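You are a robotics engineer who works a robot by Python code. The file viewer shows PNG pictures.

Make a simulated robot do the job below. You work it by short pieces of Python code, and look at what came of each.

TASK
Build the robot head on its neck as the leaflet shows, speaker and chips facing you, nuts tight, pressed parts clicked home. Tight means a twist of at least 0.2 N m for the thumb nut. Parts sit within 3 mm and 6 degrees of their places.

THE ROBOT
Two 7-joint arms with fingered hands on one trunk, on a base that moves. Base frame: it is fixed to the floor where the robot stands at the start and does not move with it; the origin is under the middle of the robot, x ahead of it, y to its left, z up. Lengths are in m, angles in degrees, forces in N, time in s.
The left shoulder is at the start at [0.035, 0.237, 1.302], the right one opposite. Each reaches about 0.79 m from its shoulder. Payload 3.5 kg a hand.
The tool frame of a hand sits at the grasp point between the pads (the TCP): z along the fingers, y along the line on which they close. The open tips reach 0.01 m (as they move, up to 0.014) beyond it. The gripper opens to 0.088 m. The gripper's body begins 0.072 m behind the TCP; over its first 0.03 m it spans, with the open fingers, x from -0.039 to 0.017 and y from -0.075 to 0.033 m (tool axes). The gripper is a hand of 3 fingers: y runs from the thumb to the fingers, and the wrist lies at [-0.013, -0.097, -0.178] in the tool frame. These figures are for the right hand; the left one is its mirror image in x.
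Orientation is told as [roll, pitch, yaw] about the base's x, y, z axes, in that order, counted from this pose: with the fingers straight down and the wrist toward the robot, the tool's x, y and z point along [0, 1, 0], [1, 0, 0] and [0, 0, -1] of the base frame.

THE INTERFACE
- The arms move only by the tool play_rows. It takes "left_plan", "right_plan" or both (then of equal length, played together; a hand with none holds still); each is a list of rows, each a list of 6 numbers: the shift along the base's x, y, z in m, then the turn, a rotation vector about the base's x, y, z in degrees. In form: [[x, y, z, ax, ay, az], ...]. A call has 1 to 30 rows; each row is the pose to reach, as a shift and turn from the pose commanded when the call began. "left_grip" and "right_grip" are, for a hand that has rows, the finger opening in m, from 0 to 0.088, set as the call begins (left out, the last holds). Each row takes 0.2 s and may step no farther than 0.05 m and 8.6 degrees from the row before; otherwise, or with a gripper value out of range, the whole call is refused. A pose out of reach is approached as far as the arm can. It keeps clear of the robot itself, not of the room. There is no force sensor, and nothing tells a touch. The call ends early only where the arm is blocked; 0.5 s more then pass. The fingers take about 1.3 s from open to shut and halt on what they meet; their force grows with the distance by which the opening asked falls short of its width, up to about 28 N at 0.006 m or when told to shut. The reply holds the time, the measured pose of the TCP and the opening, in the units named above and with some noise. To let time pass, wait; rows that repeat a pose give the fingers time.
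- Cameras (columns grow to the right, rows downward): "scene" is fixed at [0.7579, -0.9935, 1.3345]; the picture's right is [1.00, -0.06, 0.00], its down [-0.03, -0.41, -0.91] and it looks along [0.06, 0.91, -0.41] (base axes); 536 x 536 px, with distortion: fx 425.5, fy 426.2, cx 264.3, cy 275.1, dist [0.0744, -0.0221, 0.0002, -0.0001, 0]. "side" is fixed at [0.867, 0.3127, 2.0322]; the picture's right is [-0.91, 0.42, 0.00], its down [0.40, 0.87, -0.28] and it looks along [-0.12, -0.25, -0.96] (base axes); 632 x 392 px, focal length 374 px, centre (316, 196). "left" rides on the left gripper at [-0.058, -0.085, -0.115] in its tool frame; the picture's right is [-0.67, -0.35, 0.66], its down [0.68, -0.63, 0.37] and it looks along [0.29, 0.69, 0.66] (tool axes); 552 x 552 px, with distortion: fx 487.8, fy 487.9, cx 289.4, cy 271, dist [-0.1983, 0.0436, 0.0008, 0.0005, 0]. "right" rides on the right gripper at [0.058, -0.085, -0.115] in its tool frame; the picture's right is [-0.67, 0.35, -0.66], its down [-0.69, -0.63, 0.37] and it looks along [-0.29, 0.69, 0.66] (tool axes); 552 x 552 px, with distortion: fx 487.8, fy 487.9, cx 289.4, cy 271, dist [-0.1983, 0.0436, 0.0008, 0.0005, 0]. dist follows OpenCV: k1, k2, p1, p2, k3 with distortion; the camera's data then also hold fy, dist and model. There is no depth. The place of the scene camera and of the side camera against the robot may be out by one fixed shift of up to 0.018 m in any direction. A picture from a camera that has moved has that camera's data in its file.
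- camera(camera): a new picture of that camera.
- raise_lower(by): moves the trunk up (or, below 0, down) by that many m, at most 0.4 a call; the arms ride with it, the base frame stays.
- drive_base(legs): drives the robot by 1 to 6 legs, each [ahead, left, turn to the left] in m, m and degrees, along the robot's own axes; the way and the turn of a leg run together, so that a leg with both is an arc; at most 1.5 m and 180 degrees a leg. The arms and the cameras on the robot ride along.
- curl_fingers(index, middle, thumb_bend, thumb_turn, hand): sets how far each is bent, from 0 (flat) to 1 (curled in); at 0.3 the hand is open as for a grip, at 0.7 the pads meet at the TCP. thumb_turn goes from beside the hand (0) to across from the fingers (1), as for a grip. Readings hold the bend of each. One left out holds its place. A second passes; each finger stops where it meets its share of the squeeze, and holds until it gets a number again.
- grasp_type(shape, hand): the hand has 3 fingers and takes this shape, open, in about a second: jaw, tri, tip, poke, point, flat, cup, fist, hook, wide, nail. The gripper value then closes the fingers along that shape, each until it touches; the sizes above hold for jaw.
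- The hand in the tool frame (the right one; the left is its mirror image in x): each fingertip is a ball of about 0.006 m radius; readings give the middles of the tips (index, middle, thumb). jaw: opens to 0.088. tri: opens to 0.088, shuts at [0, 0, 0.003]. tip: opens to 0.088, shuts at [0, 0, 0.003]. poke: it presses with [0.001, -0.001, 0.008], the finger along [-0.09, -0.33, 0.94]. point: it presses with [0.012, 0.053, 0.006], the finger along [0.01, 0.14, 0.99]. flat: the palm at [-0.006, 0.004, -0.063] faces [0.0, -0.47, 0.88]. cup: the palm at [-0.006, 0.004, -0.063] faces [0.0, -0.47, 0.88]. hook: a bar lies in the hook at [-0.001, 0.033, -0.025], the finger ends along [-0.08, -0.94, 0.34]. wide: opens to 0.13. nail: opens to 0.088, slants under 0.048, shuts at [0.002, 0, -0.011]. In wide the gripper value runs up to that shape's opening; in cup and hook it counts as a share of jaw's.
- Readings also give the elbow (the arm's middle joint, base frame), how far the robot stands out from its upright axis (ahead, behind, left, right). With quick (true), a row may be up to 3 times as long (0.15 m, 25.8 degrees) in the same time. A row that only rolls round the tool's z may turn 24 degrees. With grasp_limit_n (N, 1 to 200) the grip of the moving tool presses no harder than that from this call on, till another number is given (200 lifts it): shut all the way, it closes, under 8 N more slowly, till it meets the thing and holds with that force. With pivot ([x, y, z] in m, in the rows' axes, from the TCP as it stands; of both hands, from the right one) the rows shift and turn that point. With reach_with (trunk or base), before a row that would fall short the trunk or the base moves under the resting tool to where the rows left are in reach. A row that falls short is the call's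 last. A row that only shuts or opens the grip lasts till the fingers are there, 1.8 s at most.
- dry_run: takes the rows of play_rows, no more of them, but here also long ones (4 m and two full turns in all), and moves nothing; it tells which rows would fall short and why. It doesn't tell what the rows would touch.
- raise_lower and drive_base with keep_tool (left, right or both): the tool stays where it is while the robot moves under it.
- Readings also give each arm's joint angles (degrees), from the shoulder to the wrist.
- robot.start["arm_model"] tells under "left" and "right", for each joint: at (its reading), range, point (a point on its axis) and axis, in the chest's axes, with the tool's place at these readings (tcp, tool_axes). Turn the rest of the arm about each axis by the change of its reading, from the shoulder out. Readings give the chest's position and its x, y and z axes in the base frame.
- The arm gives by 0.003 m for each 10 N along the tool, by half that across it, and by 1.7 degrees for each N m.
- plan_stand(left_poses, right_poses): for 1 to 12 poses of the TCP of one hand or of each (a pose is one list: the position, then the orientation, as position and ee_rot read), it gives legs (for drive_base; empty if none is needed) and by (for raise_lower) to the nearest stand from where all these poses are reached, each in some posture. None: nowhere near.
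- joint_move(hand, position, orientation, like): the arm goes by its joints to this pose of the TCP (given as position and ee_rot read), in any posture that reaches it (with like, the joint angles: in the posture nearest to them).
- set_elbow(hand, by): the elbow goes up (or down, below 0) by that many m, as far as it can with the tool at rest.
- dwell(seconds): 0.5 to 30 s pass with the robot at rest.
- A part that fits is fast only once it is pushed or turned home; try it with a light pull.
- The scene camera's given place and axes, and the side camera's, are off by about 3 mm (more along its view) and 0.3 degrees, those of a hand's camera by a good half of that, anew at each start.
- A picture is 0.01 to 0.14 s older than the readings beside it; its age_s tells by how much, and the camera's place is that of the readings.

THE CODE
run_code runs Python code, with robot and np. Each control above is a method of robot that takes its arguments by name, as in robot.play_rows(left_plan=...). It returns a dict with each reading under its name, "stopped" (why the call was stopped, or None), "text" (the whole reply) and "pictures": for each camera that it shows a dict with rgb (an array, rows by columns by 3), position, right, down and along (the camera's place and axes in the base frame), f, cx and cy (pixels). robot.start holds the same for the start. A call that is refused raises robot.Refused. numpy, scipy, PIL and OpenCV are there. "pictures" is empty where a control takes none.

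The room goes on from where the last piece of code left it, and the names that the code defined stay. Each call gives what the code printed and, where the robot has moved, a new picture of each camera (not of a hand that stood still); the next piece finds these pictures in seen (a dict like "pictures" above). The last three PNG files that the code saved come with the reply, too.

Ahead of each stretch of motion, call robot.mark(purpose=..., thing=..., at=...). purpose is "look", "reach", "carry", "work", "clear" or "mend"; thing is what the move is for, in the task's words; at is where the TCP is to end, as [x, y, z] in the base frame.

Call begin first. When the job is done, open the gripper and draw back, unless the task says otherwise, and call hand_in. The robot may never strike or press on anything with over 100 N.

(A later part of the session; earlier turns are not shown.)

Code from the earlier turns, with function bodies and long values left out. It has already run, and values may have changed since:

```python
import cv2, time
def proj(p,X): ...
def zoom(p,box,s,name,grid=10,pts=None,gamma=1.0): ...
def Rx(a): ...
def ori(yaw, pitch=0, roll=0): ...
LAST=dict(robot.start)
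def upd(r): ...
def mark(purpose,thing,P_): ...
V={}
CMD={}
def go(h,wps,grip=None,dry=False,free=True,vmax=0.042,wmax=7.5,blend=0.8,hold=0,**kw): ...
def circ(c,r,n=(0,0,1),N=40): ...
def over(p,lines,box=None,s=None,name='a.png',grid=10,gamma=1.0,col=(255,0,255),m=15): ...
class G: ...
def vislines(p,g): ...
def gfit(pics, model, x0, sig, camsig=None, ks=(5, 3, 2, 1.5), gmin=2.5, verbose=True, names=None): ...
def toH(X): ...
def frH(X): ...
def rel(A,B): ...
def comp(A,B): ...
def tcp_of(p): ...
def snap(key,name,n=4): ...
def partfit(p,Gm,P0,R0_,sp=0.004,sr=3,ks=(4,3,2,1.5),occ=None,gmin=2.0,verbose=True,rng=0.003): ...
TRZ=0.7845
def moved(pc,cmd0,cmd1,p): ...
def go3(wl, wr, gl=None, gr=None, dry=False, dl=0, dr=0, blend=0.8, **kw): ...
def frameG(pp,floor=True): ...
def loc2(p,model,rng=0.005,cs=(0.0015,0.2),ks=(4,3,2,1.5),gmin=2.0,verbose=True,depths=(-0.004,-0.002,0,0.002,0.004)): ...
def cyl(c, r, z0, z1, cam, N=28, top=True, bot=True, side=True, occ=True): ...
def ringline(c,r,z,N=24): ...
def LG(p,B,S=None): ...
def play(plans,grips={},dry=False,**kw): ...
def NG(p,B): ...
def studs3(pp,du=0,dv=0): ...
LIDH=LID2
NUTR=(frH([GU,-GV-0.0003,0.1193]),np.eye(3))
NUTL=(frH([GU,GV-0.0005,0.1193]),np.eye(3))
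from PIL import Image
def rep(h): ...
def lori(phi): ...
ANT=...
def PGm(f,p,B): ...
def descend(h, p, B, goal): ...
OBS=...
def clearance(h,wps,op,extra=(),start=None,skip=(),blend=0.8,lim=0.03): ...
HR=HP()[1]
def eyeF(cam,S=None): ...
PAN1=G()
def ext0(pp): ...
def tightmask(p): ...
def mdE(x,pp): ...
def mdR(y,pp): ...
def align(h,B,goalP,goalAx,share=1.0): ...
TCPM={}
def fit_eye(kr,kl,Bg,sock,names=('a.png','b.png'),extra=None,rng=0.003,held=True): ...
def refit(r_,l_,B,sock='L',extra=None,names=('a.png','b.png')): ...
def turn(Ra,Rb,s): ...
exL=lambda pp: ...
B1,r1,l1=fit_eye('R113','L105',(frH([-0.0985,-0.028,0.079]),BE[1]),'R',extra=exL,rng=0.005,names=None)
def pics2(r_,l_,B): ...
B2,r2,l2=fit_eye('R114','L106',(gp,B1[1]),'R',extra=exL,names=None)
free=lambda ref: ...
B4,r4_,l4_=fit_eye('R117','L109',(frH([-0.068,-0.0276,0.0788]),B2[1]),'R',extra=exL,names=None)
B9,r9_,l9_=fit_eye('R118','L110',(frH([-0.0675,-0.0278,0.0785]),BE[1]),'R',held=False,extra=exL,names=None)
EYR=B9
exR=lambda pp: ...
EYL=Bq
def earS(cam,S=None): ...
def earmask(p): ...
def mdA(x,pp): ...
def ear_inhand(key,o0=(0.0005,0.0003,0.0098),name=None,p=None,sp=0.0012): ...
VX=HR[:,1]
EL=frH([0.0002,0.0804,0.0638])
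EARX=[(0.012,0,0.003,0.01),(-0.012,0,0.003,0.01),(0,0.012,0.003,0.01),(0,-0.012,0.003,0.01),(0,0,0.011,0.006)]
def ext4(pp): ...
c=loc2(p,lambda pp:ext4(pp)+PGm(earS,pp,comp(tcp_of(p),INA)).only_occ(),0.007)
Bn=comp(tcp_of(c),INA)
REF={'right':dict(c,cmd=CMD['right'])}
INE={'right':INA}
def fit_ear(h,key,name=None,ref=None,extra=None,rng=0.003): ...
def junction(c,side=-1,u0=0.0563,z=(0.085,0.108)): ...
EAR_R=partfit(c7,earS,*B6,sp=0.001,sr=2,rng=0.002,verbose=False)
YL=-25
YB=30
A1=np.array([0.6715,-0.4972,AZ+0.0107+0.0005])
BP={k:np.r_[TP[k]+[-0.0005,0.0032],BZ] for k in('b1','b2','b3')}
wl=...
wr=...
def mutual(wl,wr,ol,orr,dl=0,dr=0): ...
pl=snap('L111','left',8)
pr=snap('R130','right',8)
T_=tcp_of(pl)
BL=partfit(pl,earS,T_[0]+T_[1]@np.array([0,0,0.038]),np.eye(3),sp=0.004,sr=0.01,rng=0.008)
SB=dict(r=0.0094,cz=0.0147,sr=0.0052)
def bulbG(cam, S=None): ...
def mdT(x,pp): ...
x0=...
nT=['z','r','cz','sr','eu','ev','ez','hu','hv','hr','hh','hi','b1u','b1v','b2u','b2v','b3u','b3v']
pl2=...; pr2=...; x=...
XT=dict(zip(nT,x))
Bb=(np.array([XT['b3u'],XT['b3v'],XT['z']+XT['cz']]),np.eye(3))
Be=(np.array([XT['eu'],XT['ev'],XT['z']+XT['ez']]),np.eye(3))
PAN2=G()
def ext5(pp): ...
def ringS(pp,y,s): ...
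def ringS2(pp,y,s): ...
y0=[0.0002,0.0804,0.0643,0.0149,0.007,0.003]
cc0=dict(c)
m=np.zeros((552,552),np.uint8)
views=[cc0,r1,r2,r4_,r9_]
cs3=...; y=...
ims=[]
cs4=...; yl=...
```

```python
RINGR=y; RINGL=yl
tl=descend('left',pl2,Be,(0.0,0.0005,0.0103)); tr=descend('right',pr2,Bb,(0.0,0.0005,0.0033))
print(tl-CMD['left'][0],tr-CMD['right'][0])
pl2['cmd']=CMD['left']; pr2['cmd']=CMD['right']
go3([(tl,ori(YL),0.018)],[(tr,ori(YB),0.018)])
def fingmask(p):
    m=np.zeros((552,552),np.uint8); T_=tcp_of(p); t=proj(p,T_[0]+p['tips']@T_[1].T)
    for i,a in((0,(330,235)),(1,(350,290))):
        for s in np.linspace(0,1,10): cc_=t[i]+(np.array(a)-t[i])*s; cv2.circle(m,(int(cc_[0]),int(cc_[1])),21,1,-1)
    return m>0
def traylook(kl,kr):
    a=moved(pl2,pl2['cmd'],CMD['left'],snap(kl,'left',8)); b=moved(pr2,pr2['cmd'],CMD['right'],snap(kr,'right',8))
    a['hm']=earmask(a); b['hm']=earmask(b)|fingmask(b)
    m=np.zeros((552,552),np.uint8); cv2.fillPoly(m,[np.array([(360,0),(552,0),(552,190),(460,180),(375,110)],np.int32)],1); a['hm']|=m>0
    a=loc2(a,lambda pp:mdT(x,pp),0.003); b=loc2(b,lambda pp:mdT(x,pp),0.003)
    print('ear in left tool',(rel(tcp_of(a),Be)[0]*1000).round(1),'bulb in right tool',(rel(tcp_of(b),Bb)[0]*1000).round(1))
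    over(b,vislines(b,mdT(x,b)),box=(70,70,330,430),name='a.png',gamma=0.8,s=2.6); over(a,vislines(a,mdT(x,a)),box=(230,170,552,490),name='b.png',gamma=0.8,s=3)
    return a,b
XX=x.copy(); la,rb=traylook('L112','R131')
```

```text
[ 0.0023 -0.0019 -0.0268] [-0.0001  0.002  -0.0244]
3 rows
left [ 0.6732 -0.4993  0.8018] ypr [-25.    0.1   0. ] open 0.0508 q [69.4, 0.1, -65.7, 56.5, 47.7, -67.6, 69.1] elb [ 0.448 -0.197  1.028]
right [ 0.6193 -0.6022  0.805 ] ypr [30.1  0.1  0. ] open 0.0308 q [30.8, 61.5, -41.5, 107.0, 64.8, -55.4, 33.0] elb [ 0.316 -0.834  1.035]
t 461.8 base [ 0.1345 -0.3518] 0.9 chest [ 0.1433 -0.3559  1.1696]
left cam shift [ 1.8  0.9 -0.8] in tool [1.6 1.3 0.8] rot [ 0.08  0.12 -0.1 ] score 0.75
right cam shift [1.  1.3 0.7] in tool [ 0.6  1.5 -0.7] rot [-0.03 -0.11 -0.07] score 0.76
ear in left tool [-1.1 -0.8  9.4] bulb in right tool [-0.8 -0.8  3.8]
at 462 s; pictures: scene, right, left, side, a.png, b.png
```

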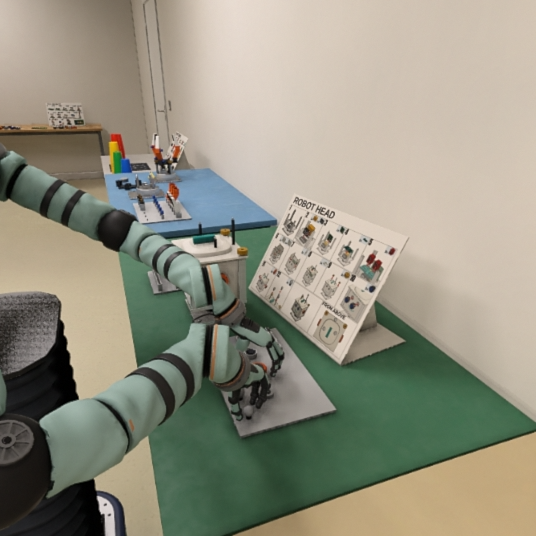

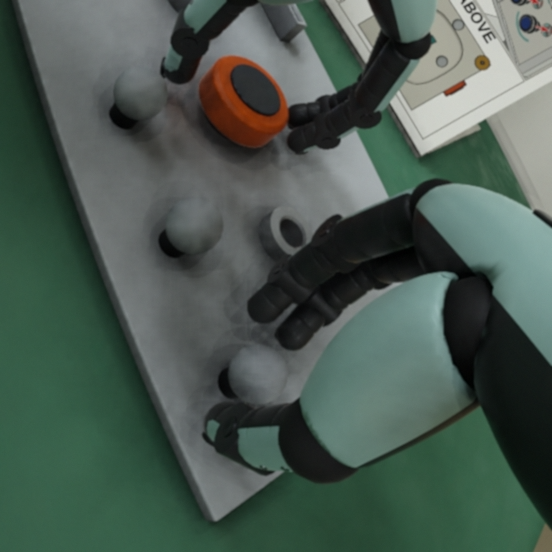

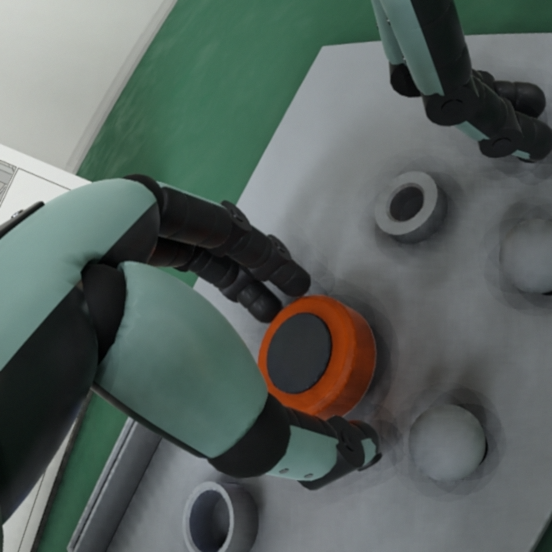

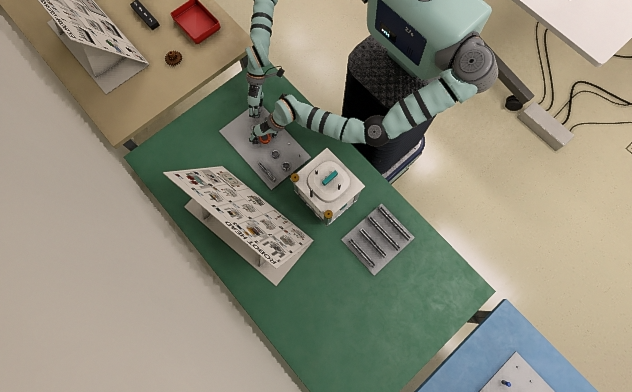

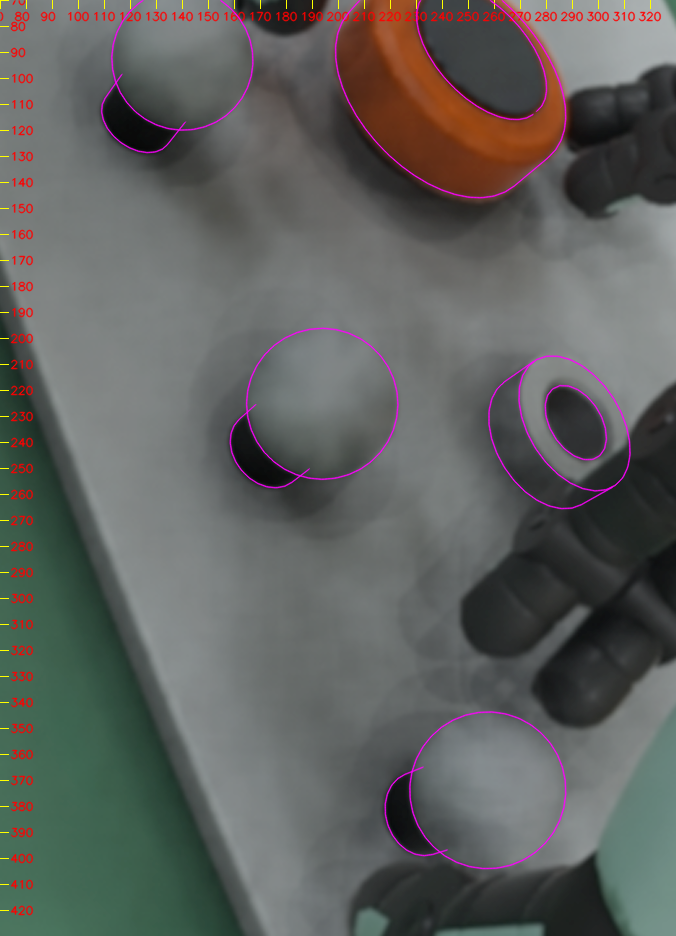

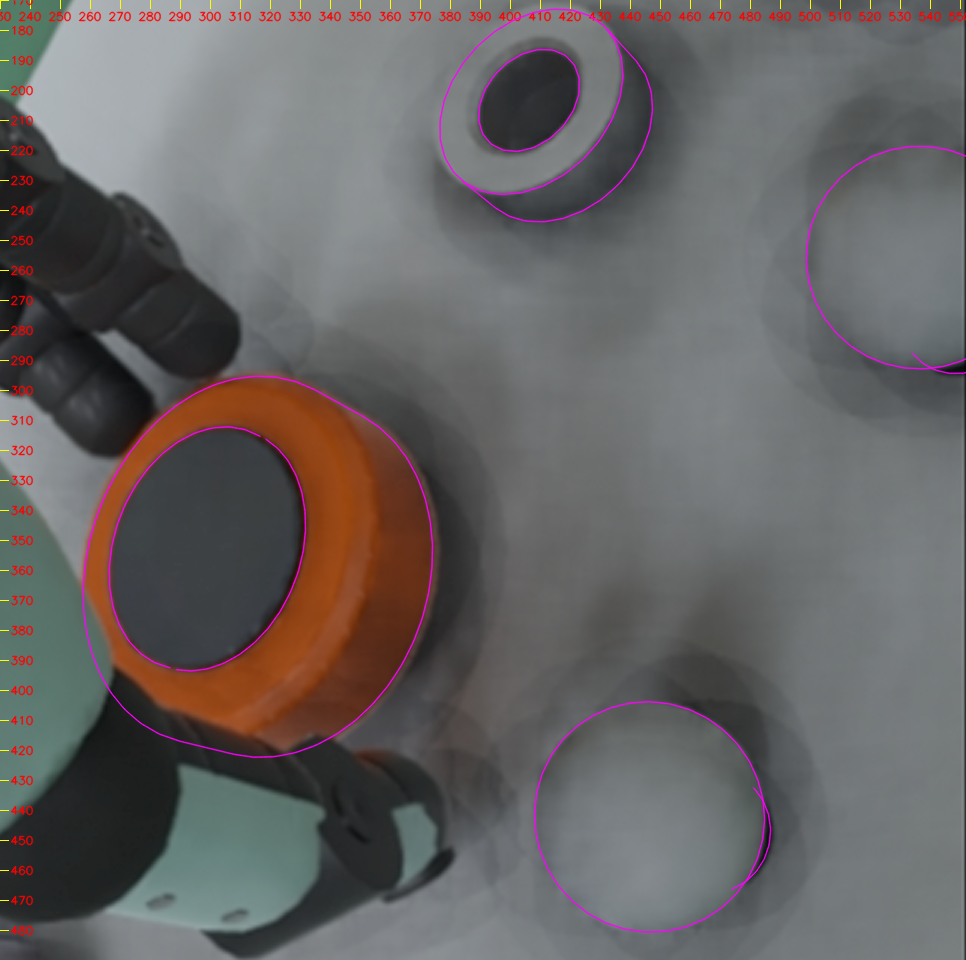

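```python
tl=descend('left',la,Be,(0.0,0.0003,0.0098)); tr=descend('right',rb,Bb,(-0.0002,0.0005,0.0030))
play({'left':[(tl,ori(YL))]*2,'right':[(tr,ori(YB))]*2},{'left':0.0,'right':0.0},grasp_limit_n=7)
for h in('left','right'): print(h,LAST[h+'_opening'],(np.array(LAST[h+'_fingertips'])*1000).round(1).tolist(),LAST['time'])
a=snap('L113','left',8); b=snap('R132','right',8)
INL=ear_inhand('L113',(0,0.0003,0.0098),name='b.png')
def bulb_inhand(key,o0=(0,0.0005,0.003),name=None,sp=0.001):
    p=dict(V[key]); p['hm']=earmask(p); T_=tcp_of(p)
    B=partfit(p,bulbG,T_[0]+T_[1]@np.array(o0),T_[1]@np.diag([1,-1,-1]),sp=sp,sr=3,rng=0.002,ks=(3,2,1.5,1.5),verbose=False,gmin=1.2); o=rel(T_,B)
    print(key,'bulb in tool',(o[0]*1000).round(1),'tilt',np.degrees(o[1][:2,2]).round(1))
    if name: over(p,vislines(p,PGm(bulbG,p,B)),name=name,gamma=0.7,box=(190,300,320,440),s=7)
    return o
INB=bulb_inhand('R132',name='a.png')
```

```text
left 0.0362 [[-6.7, 23.1, 4.5], [7.0, 24.1, 2.4], [0.4, -24.7, 2.2]] 462.7
right 0.0161 [[7.0, 11.7, 3.7], [-7.1, 13.2, 2.9], [0.0, -15.6, 2.1]] 462.7
L113 ear in tool [-0.  -0.2 10.3] tilt [ 0.3 -1.1]
R132 bulb in tool [-0.7  0.5  2.5] tilt [-0.3 -1.6]
at 463 s; pictures: scene, right, left, side, b.png, a.png
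```

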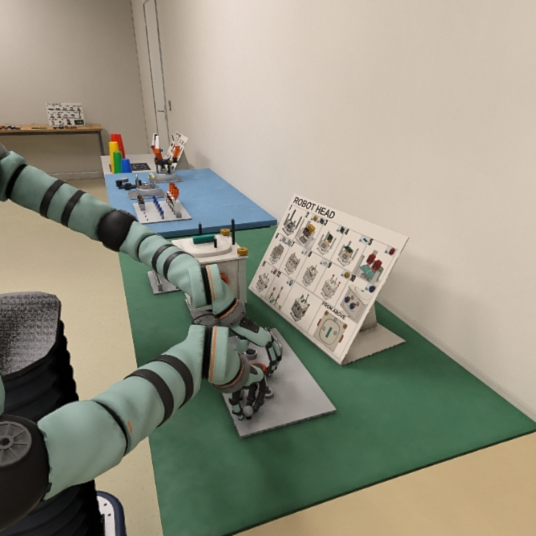

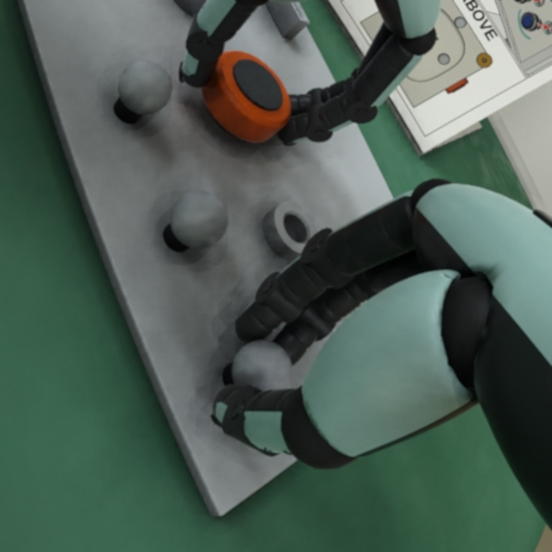

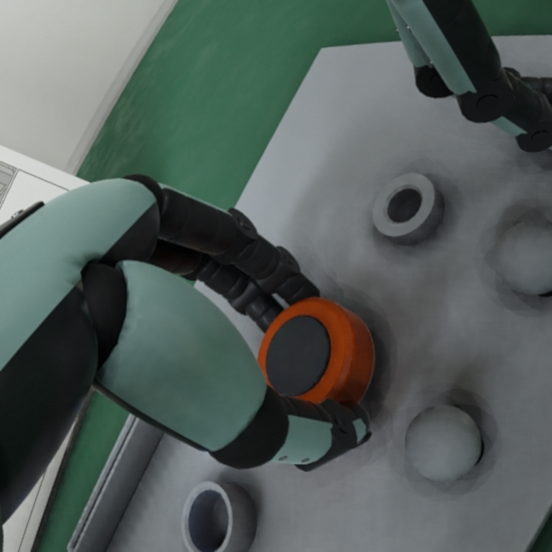

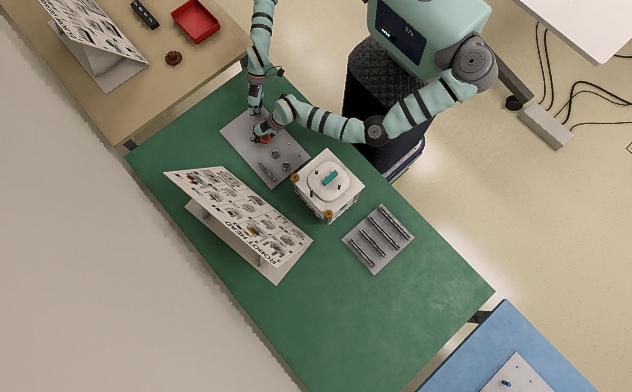

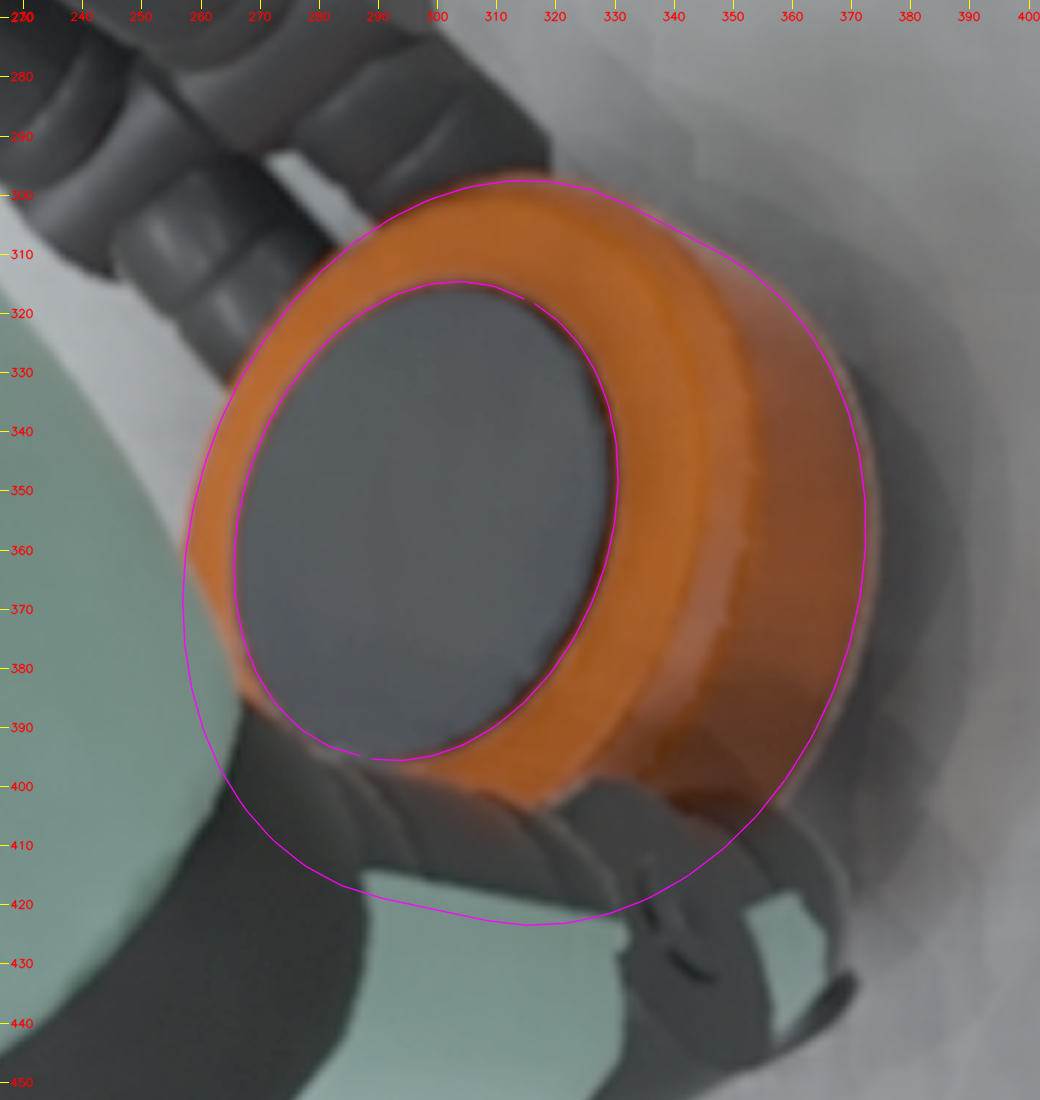

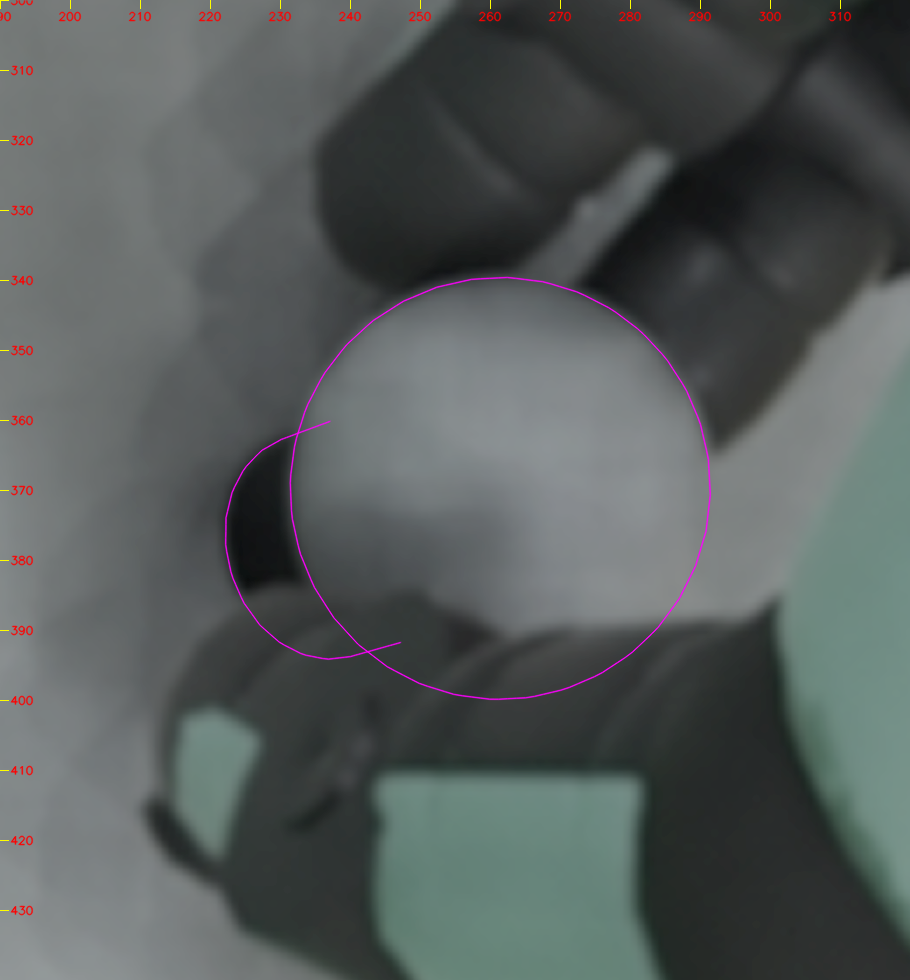

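```python
mark('carry','ear',EL+[0,0.011,0])
ps={h:[(CMD[h][0]+[0,0,d],CMD[h][1]) for d in(0.0,0.003,0.008,0.016,0.026,0.032)] for h in('left','right')}
play(ps,{'left':0.0,'right':0.0},grasp_limit_n=8)
for h in('left','right'): print(h,LAST[h+'_opening'],(np.array(LAST[h+'_fingertips'])*1000).round(1).tolist(),LAST['time'])
a=snap('L114','left',8); b=snap('R133','right',8)
INL=ear_inhand('L114',tuple(INL[0]),name='b.png'); INB=bulb_inhand('R133',tuple(INB[0]),name='a.png')
```

```text
left 0.035 [[-8.5, 21.9, 3.2], [6.5, 22.4, 2.9], [0.5, -24.3, 1.7]] 464.3
right 0.0129 [[7.4, 8.5, 2.9], [-7.9, 12.1, 2.3], [-0.1, -13.9, 2.1]] 464.3
L114 ear in tool [ 0.  -0.8  9.7] tilt [ 1.5 -0.9]
R133 bulb in tool [-1.4  0.3  1.8] tilt [-0.2 -2.5]
at 464 s; pictures: scene, right, left, side, b.png, a.png
```

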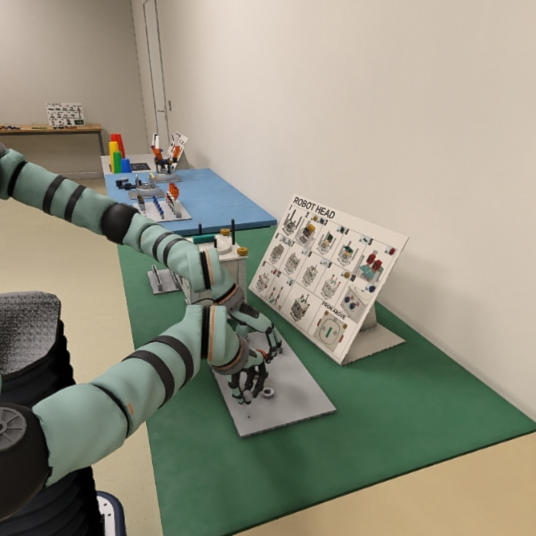

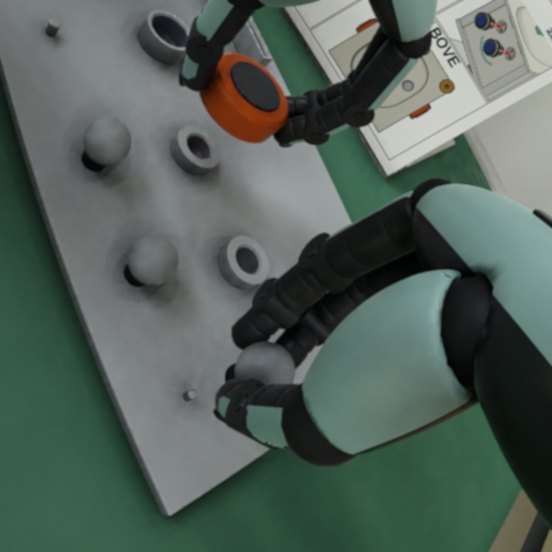

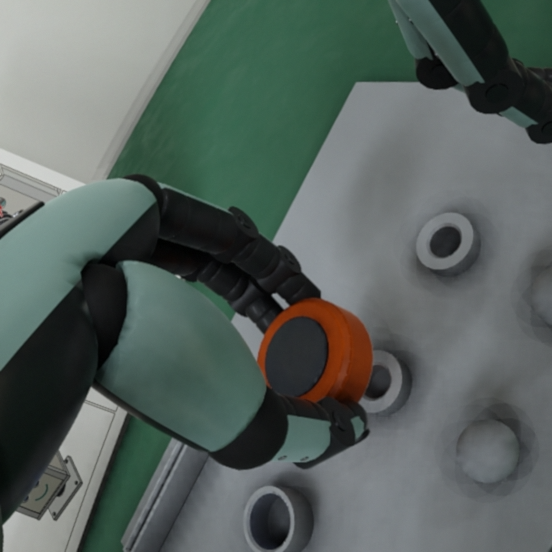

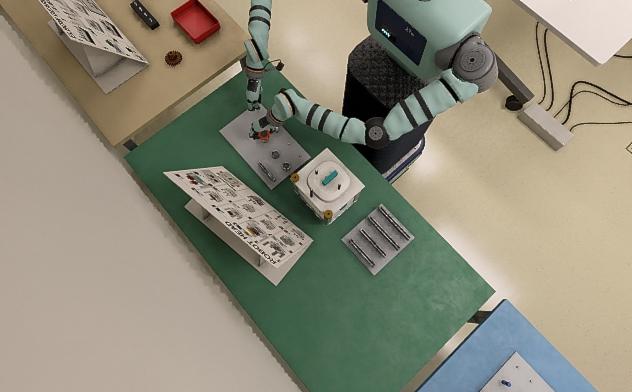

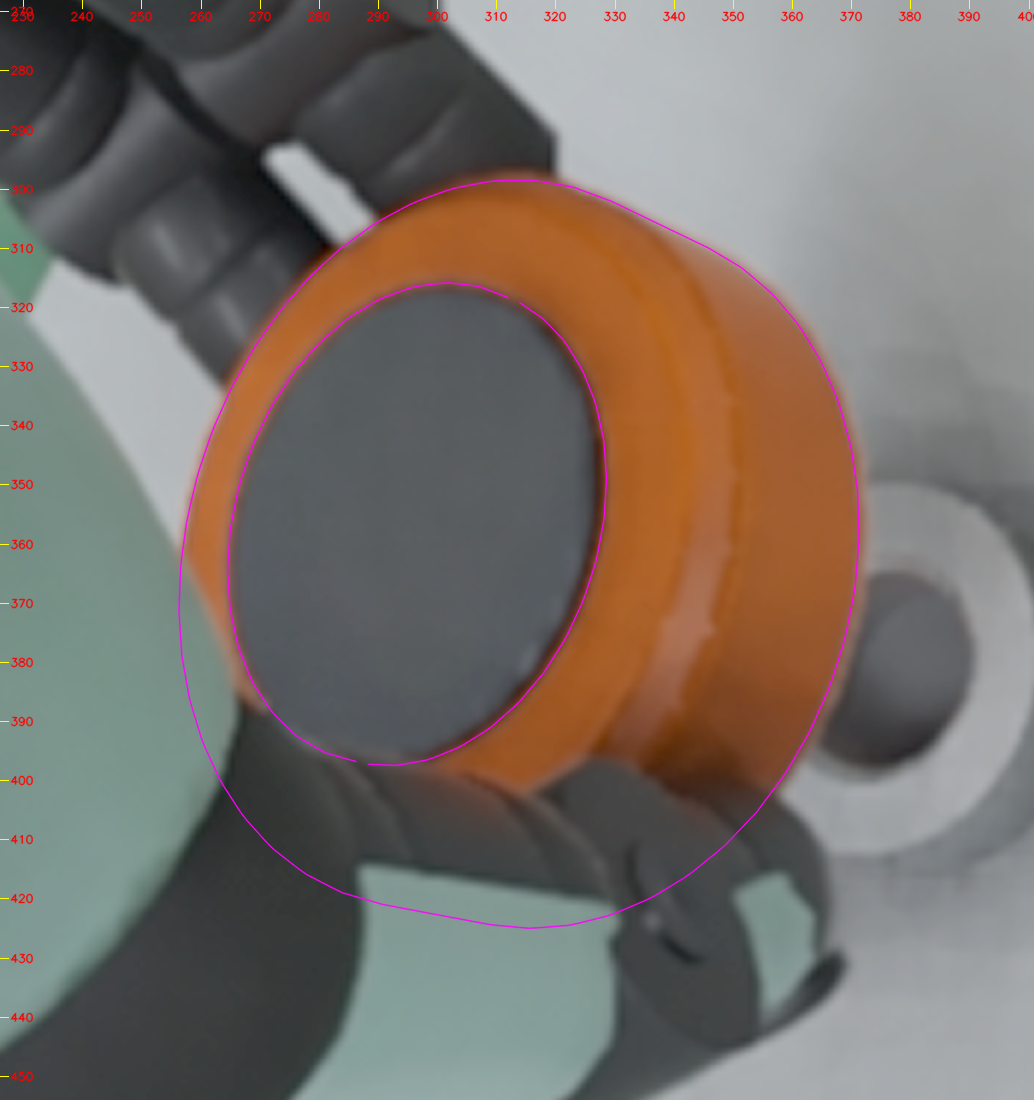

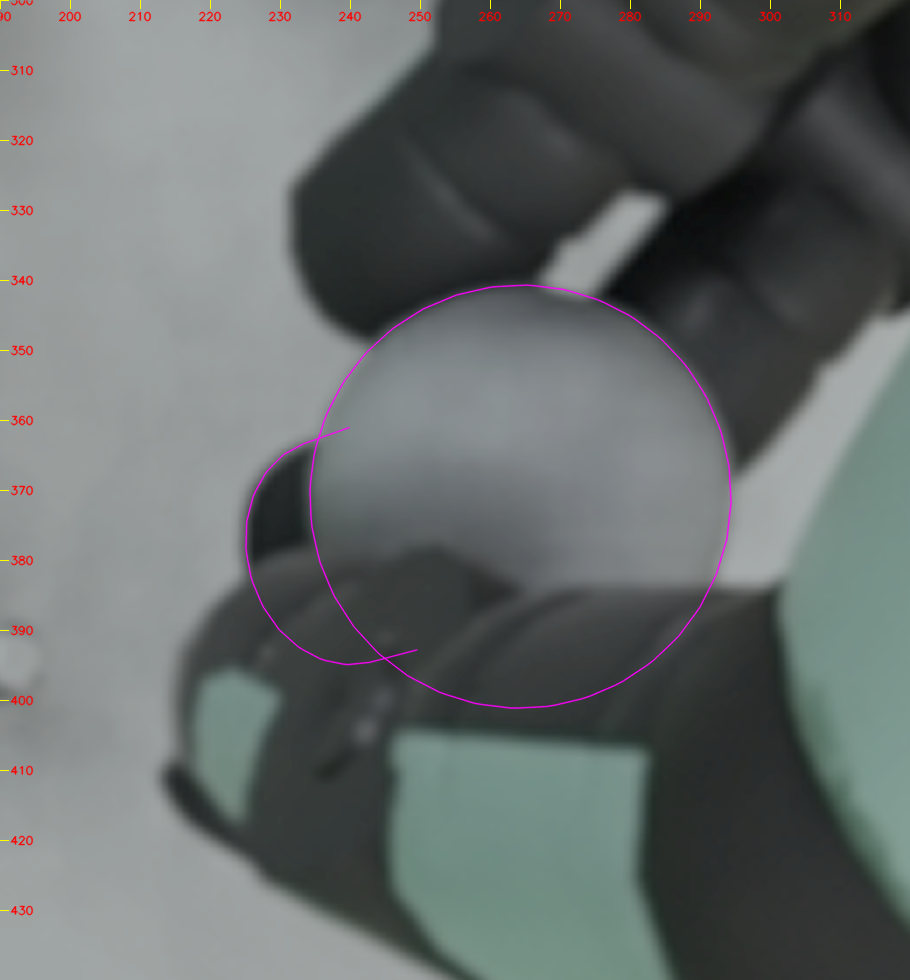

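```python
EL=frH([RINGL[0],0.0810,0.0643]); Rl=HR@lori(0); Pl=EL+VX*(0.025+0.0097)
YA=40
wl=[(np.array([0.655,-0.475,0.90]),ori(YL)),(np.array([0.60,-0.39,0.985]),ori(YL)),(np.array([0.565,-0.22,1.035]),ori(YL)),(np.array([0.575,-0.06,1.015]),turn(ori(YL),Rl,0.3)),(np.array([0.64,-0.02,0.925]),turn(ori(YL),Rl,0.85)),(Pl,Rl)]
wr=[(np.array([0.625,-0.55,0.92]),ori(YB)),(np.array([0.65,-0.38,1.03]),ori(YA)),(ANT['a2']+[0,-0.03,0.05],ori(YA)),(ANT['a2']+[0,0,0.037],ori(YA),0.025)]
del OBS['ears']; OBS['bulbs']=((0.609,-0.56,0.785),(0.629,-0.488,0.809))
BUX=[(0,0,0.002,0.0095),(0,0,0.012,0.0055)]
clearance('left',wl,0.04,EARX); clearance('right',wr,0.016,BUX); mutual(wl,wr,0.04,0.016,dr=7)
r=go3(wl,wr,dry=True,dr=7); print(r['text'][:300])
```

```text
left clearance {'bulbs': (0.024, 2, 0.0), 'head': (0.016, 18, 1.0), 'rack': (0.029, 12, 1.0)}
right clearance {'a2': (0.02, 15, 1.0)}
hands apart 0.054 at row 0 of 24 [24, 20]
every row is in reach
left fingertips at the last pose, as now bent (base frame): [[0.67, 0.118, 0.91], [0.671, 0.119, 0.895], [0.625, 0.106, 0.902]]
right fingertips at the last pose, as now bent (base frame): [[0.7, -0.022, 1.031], [0.714, -0.028, 1.031], [0.693, -0.045, 1.032]]
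every row is in reach
left fingertips at the last pose, as now bent (base frame): [[0.67, 0.118, 0.91], [0.671, 0.119, 0.895], [0.625, 0.106, 0.902]]
right fingertips at the last pose, as now bent (base frame): [[0.7, -0.022, 1.031], [0.714, -0.028, 1.031], [0.693, -0.045, 1.032]]
at 464 s; pictures: scene, side
```

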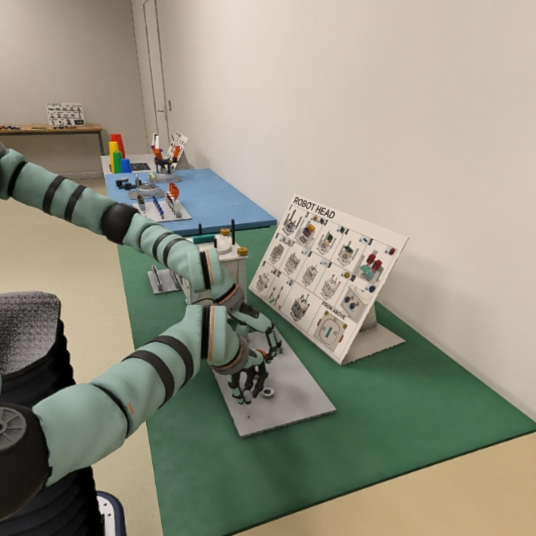

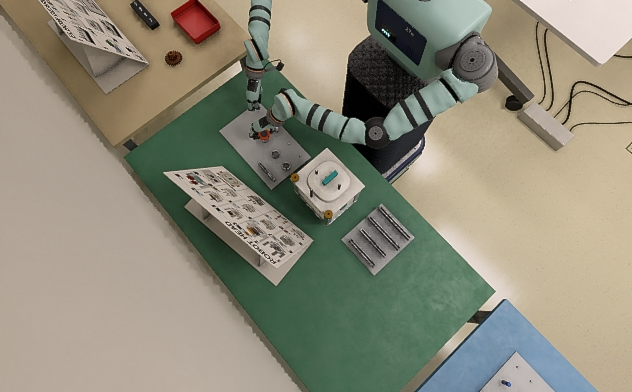

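```python
go3(wl,wr,dr=7)
exA=lambda pp:PGm(earS,pp,EAR_R)
def ext4(pp): return ext5(pp)+PGm(eyeF,pp,EYL)+PGm(eyeF,pp,EYR)
p=snap('L115','left',8); p['hm']=earmask(p)
INL=ear_inhand('L115',tuple(INL[0]),p=p,sp=0.0007)
occL=lambda pp:PGm(earS,pp,comp(tcp_of(p),INL)).only_occ()
cL=loc2(p,lambda pp:ext4(pp)+occL(pp),0.008)
Bn=comp(tcp_of(cL),INL); print('ear in H',(toH(Bn[0])*1000).round(1),np.degrees(HR.T@Bn[1][:,2]).round(1))
m=np.zeros((552,552),np.uint8); cv2.fillPoly(m,[np.round(proj(cL,np.concatenate(PGm(earS,cL,Bn).L[:2]))).astype(np.int32)],1); cq=dict(cL); cq['hm']=cL['hm']|(cv2.dilate(m,np.ones((9,9),np.uint8))>0)
yl,cs4=gfit([cq,l9_],lambda y,pp:ext5(pp)+ringS2(pp,y,1),RINGL,[0.001,0.0007,0.001,0.0001,0,0.0002],camsig=[(0.0006,0.08)]*2,ks=(3,2,1.5,1.5),gmin=1.5,names=['u','v','z','ro','ri','t'])
over(cL,vislines(cL,ext4(cL)+PGm(earS,cL,Bn)+ringS2(cL,yl,1)),box=(100,60,552,552),name='a.png',gamma=0.7,grid=50)
b=snap('R134','right',8); INB=bulb_inhand('R134',tuple(INB[0]),name='b.png')
```

```text
24 rows
left [ 0.655  -0.0729  0.9015] ypr [  0.5  -0.1 -90.2] open 0.0335 q [18.3, 32.6, 4.8, 72.4, 141.9, -71.8, 17.8] elb [0.275 0.042 0.923]
right [ 0.6621 -0.232   1.0338] ypr [40.  -0.1  0.1] open 0.0125 q [86.8, 18.7, -55.0, 82.4, 82.5, -90.4, 64.0] elb [ 0.503 -0.569  1.145]
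t 470.3 base [ 0.1345 -0.3518] 0.9 chest [ 0.144  -0.3519  1.1704]
L115 ear in tool [ 0.4 -0.8  9.5] tilt [-0.6 -0.7]
left cam shift [-2.1  0.3 -4.5] in tool [ 4.5 -2.1 -0.4] rot [ 0.75  0.44 -0.1 ] score 0.83
ear in H [ -1.8 106.5  61. ] [-1.3 57.3 -0.1]
u=-0.0006(0.0003)  v=0.0805(0.0004)  z=0.0643(0.0002)  ro=0.0148(0.0001)  t=0.0036(0.0001)
[(203, 0.44), (426, 0.34)]
  cam 0 [-0.1  0.  -0.2] [-0.03 -0.06  0.02]
  cam 1 [-0.  -0.1 -0.1] [-0.   -0.01  0.01]
R134 bulb in tool [-2.3  0.3  0.8] tilt [-1.5  1.4]
at 470 s; pictures: scene, right, left, side, a.png, b.png
```

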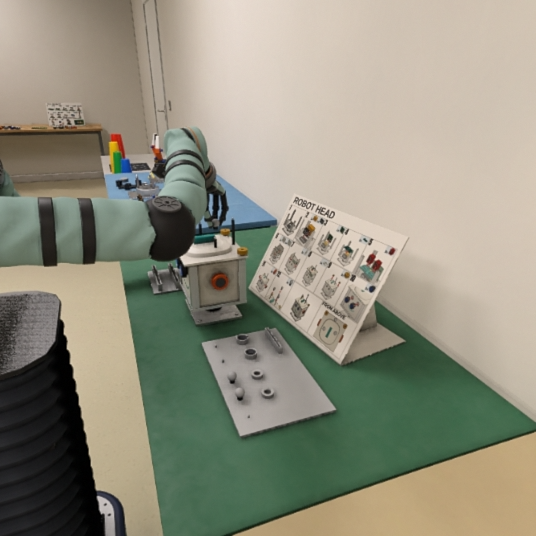

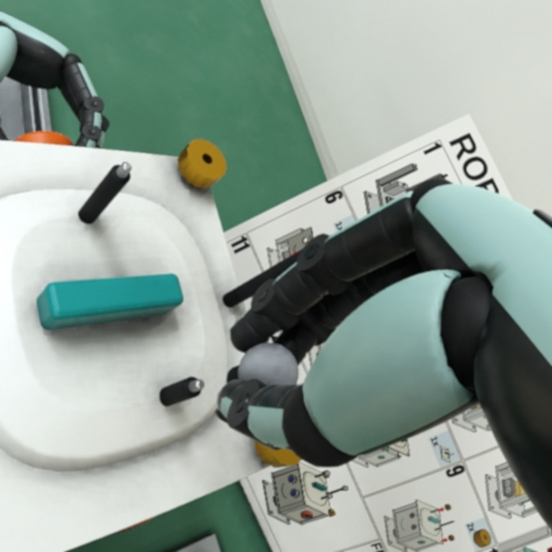

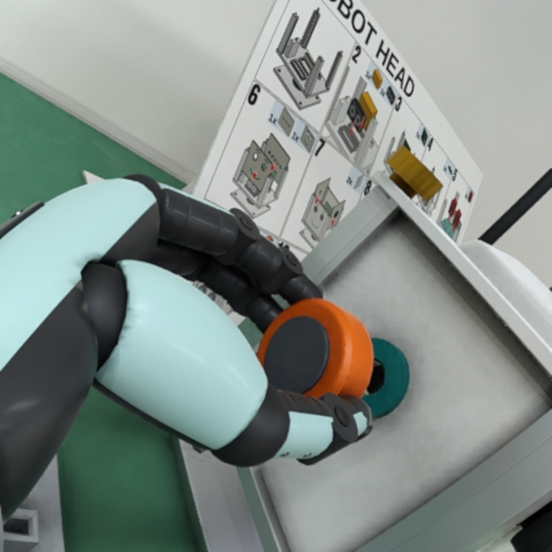

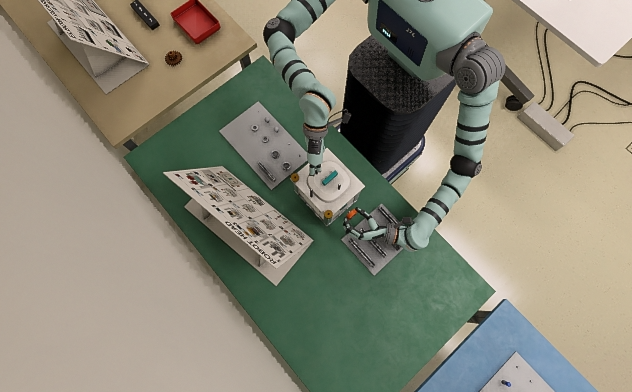

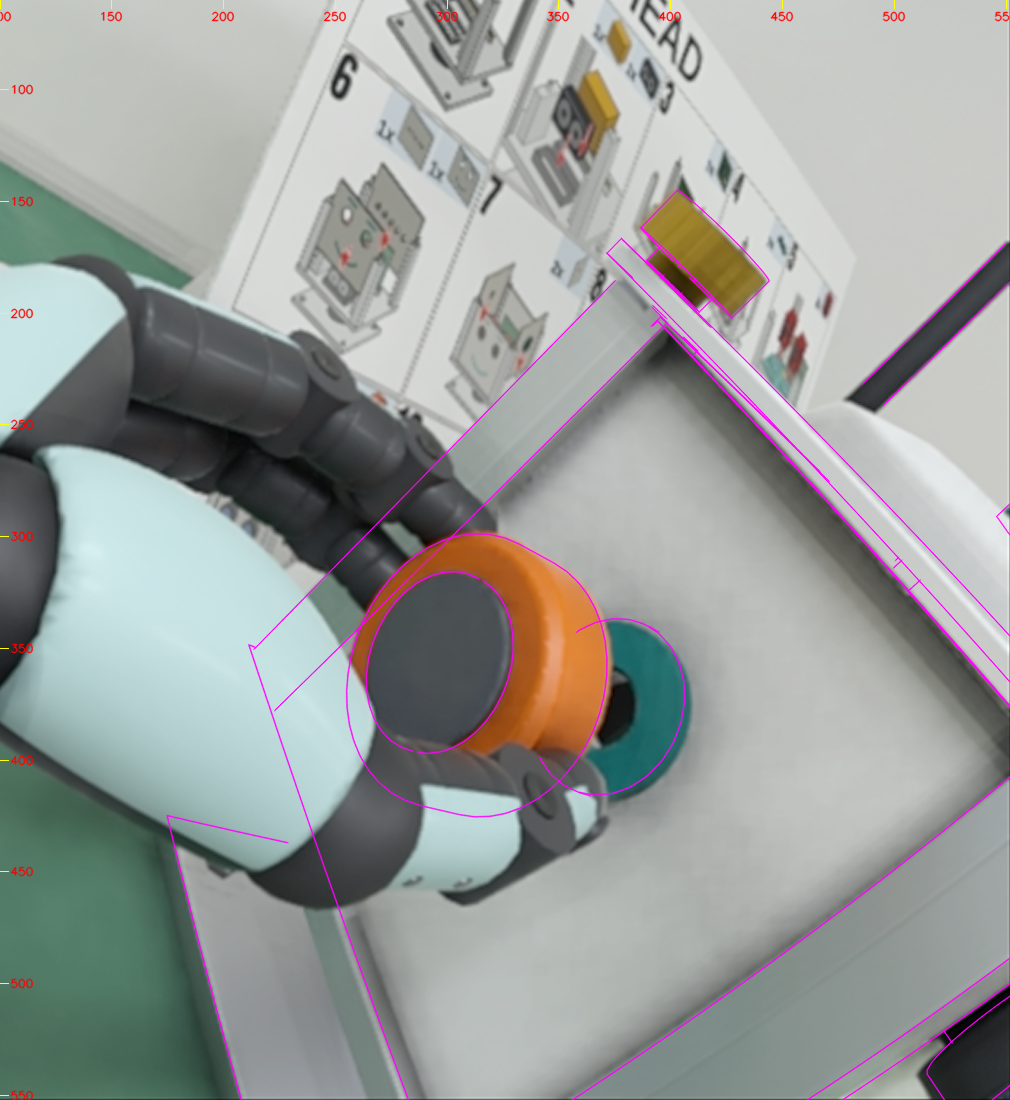

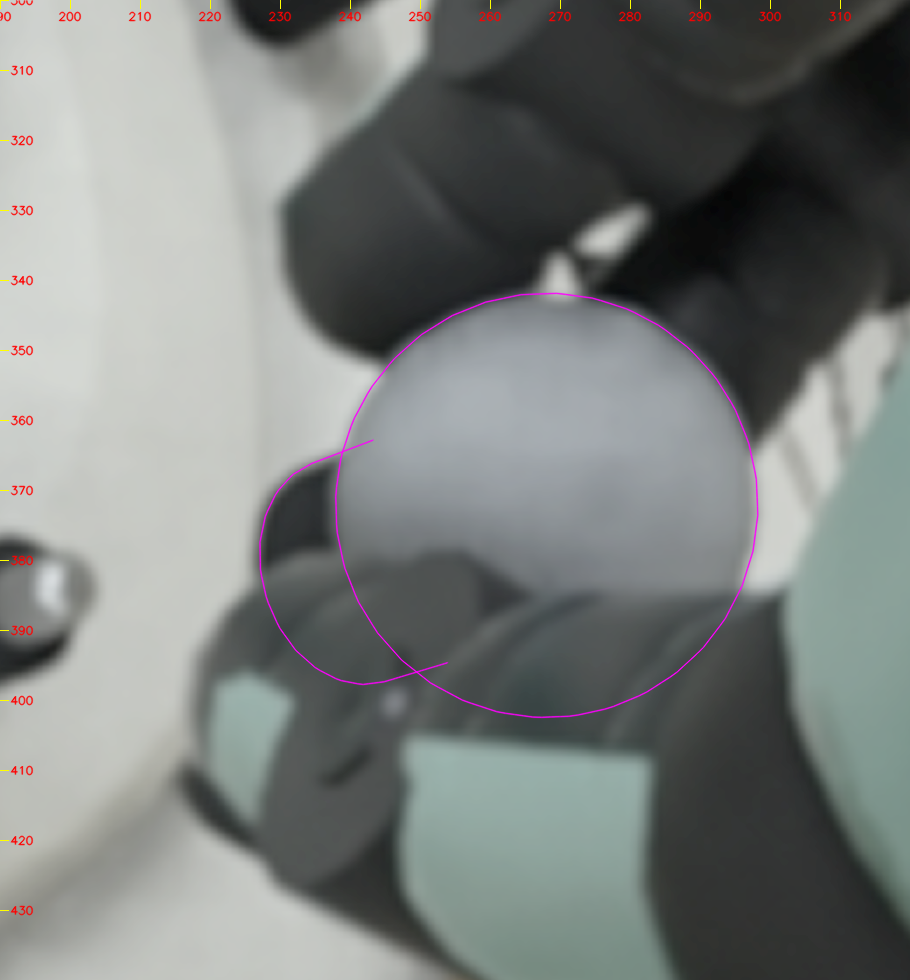

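```python
RINGL=yl; TCPM['left']=tcp_of(cL); REF['left']=dict(cL,cmd=CMD['left']); INE['left']=INL
tg=align('left',Bn,frH([RINGL[0],0.0885,0.0636]),VX,0.5); print(((tg[0]-CMD['left'][0])*1000).round(1))
go('left',[(*tg,0.009)],free=False)
B2,c2=fit_ear('left','L116','a.png',ref=REF['left'])
```

```text
[  1.4 -18.    2.6]
left 4 rows; at [ 0.6546 -0.0912  0.9046] ypr [ -0.3   0.  -90. ] err mm [-1.5  0.8  0.2] open 0.0324 t 471.7
L116 ear in tool [ 0.7 -0.8  9.8] tilt [1.4 0.1]
  ear in H [-0.9 88.8 63.5] axis [ 0.4 -1.8] tcp [-0.1 98.6 64.1] free [ 0.2 98.  63.9]
at 472 s; pictures: scene, left, side, a.png
```

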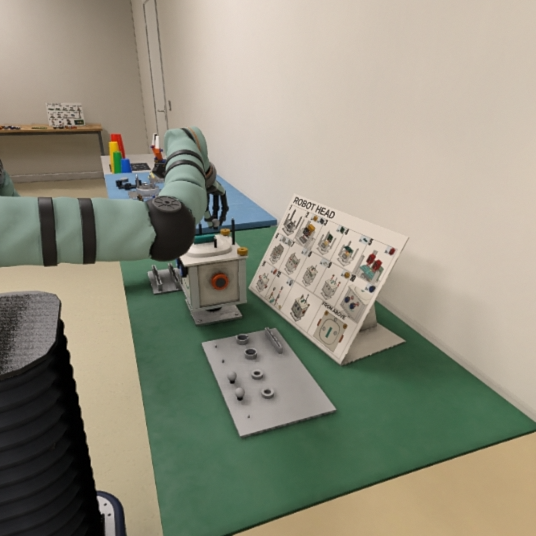

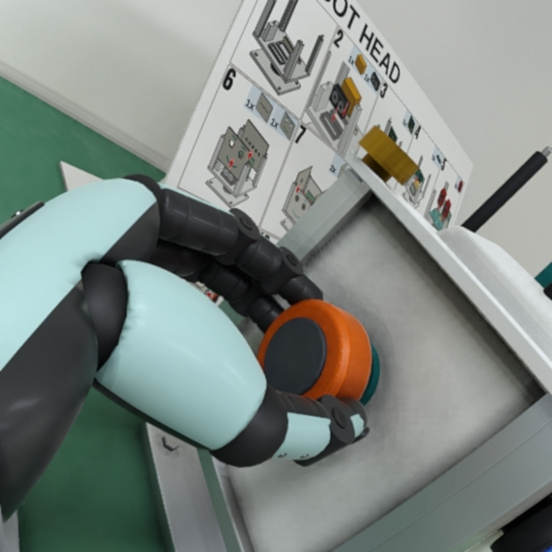

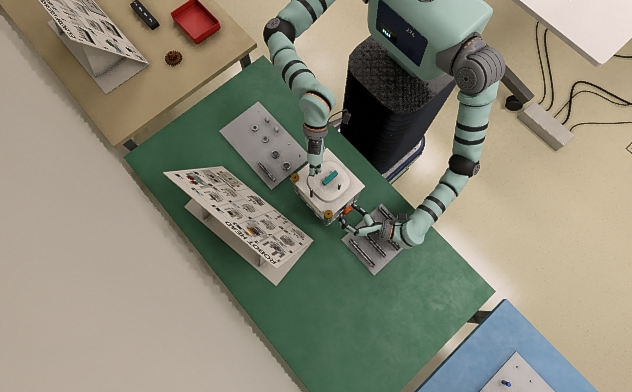

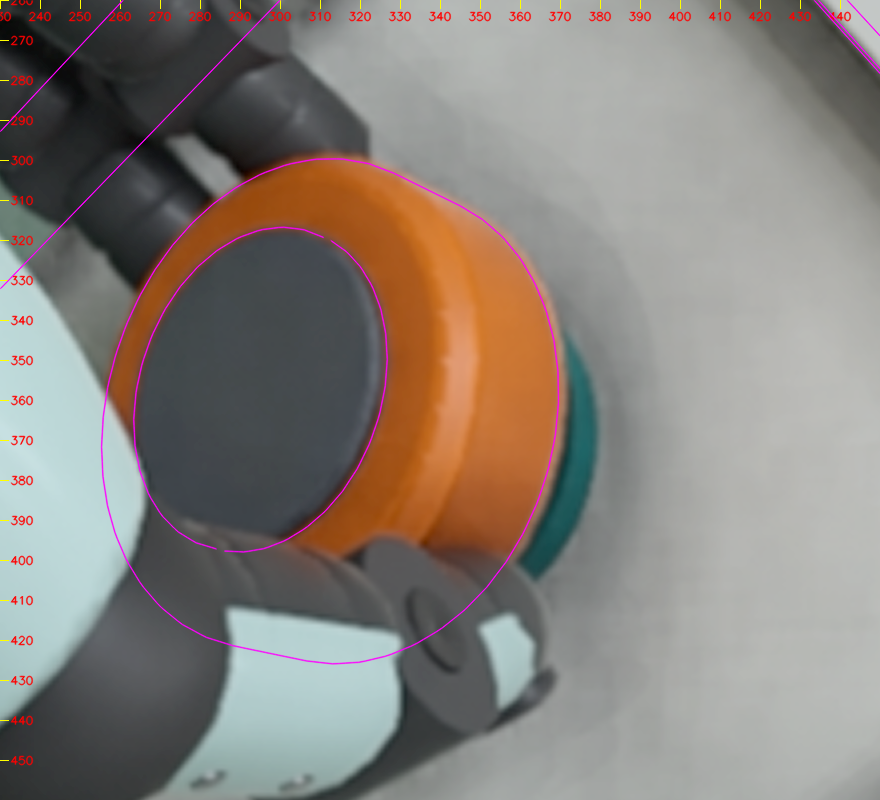

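```python
mark('work','ear',EL+[0,0.01,0])
c2['cmd']=CMD['left']; REF['left']=c2; INE['left']=rel(tcp_of(c2),B2)
Pc,Rc=CMD['left']; P1=Pc+HR@np.array([0.0003,0.0,0.0007])
play({'left':[(P1-d*VX,Rc) for d in(0.001,0.0035,0.006,0.0075)]})
B3,c3=fit_ear('left','L117','a.png',ref=c2,rng=0.004)
if toH(B3[0])[1]<0.0832:
    play({'left':[(P1-d*VX,Rc) for d in(0.010,0.0125,0.0147)]},{'left':0.0},grasp_limit_n=14); rep('left')
    B4,c4=fit_ear('left','L118','b.png',ref=c2,rng=0.007)
```

```text
L117 ear in tool [ 0.7 -0.8  9.7] tilt [0.  0.1]
  ear in H [-0.3 81.8 63.8] axis [ 0.4 -0.4] tcp [ 0.5 91.6 64.5] free [ 0.2 91.1 64.8]
left 473.8 [  0.    0.  -90.1] open 0.0331 [[-6.9, 21.4, 2.6], [-1.6, -23.2, 1.9]]
L118 ear in tool [ 1.1 -0.2  8.2] tilt [ 0.2 -1.2]
  ear in H [ 0.4 80.3 64. ] axis [-1.2 -0.6] tcp [ 0.6 88.5 65. ] free [ 0.2 83.9 64.8]
at 474 s; pictures: scene, left, side, a.png, b.png
```

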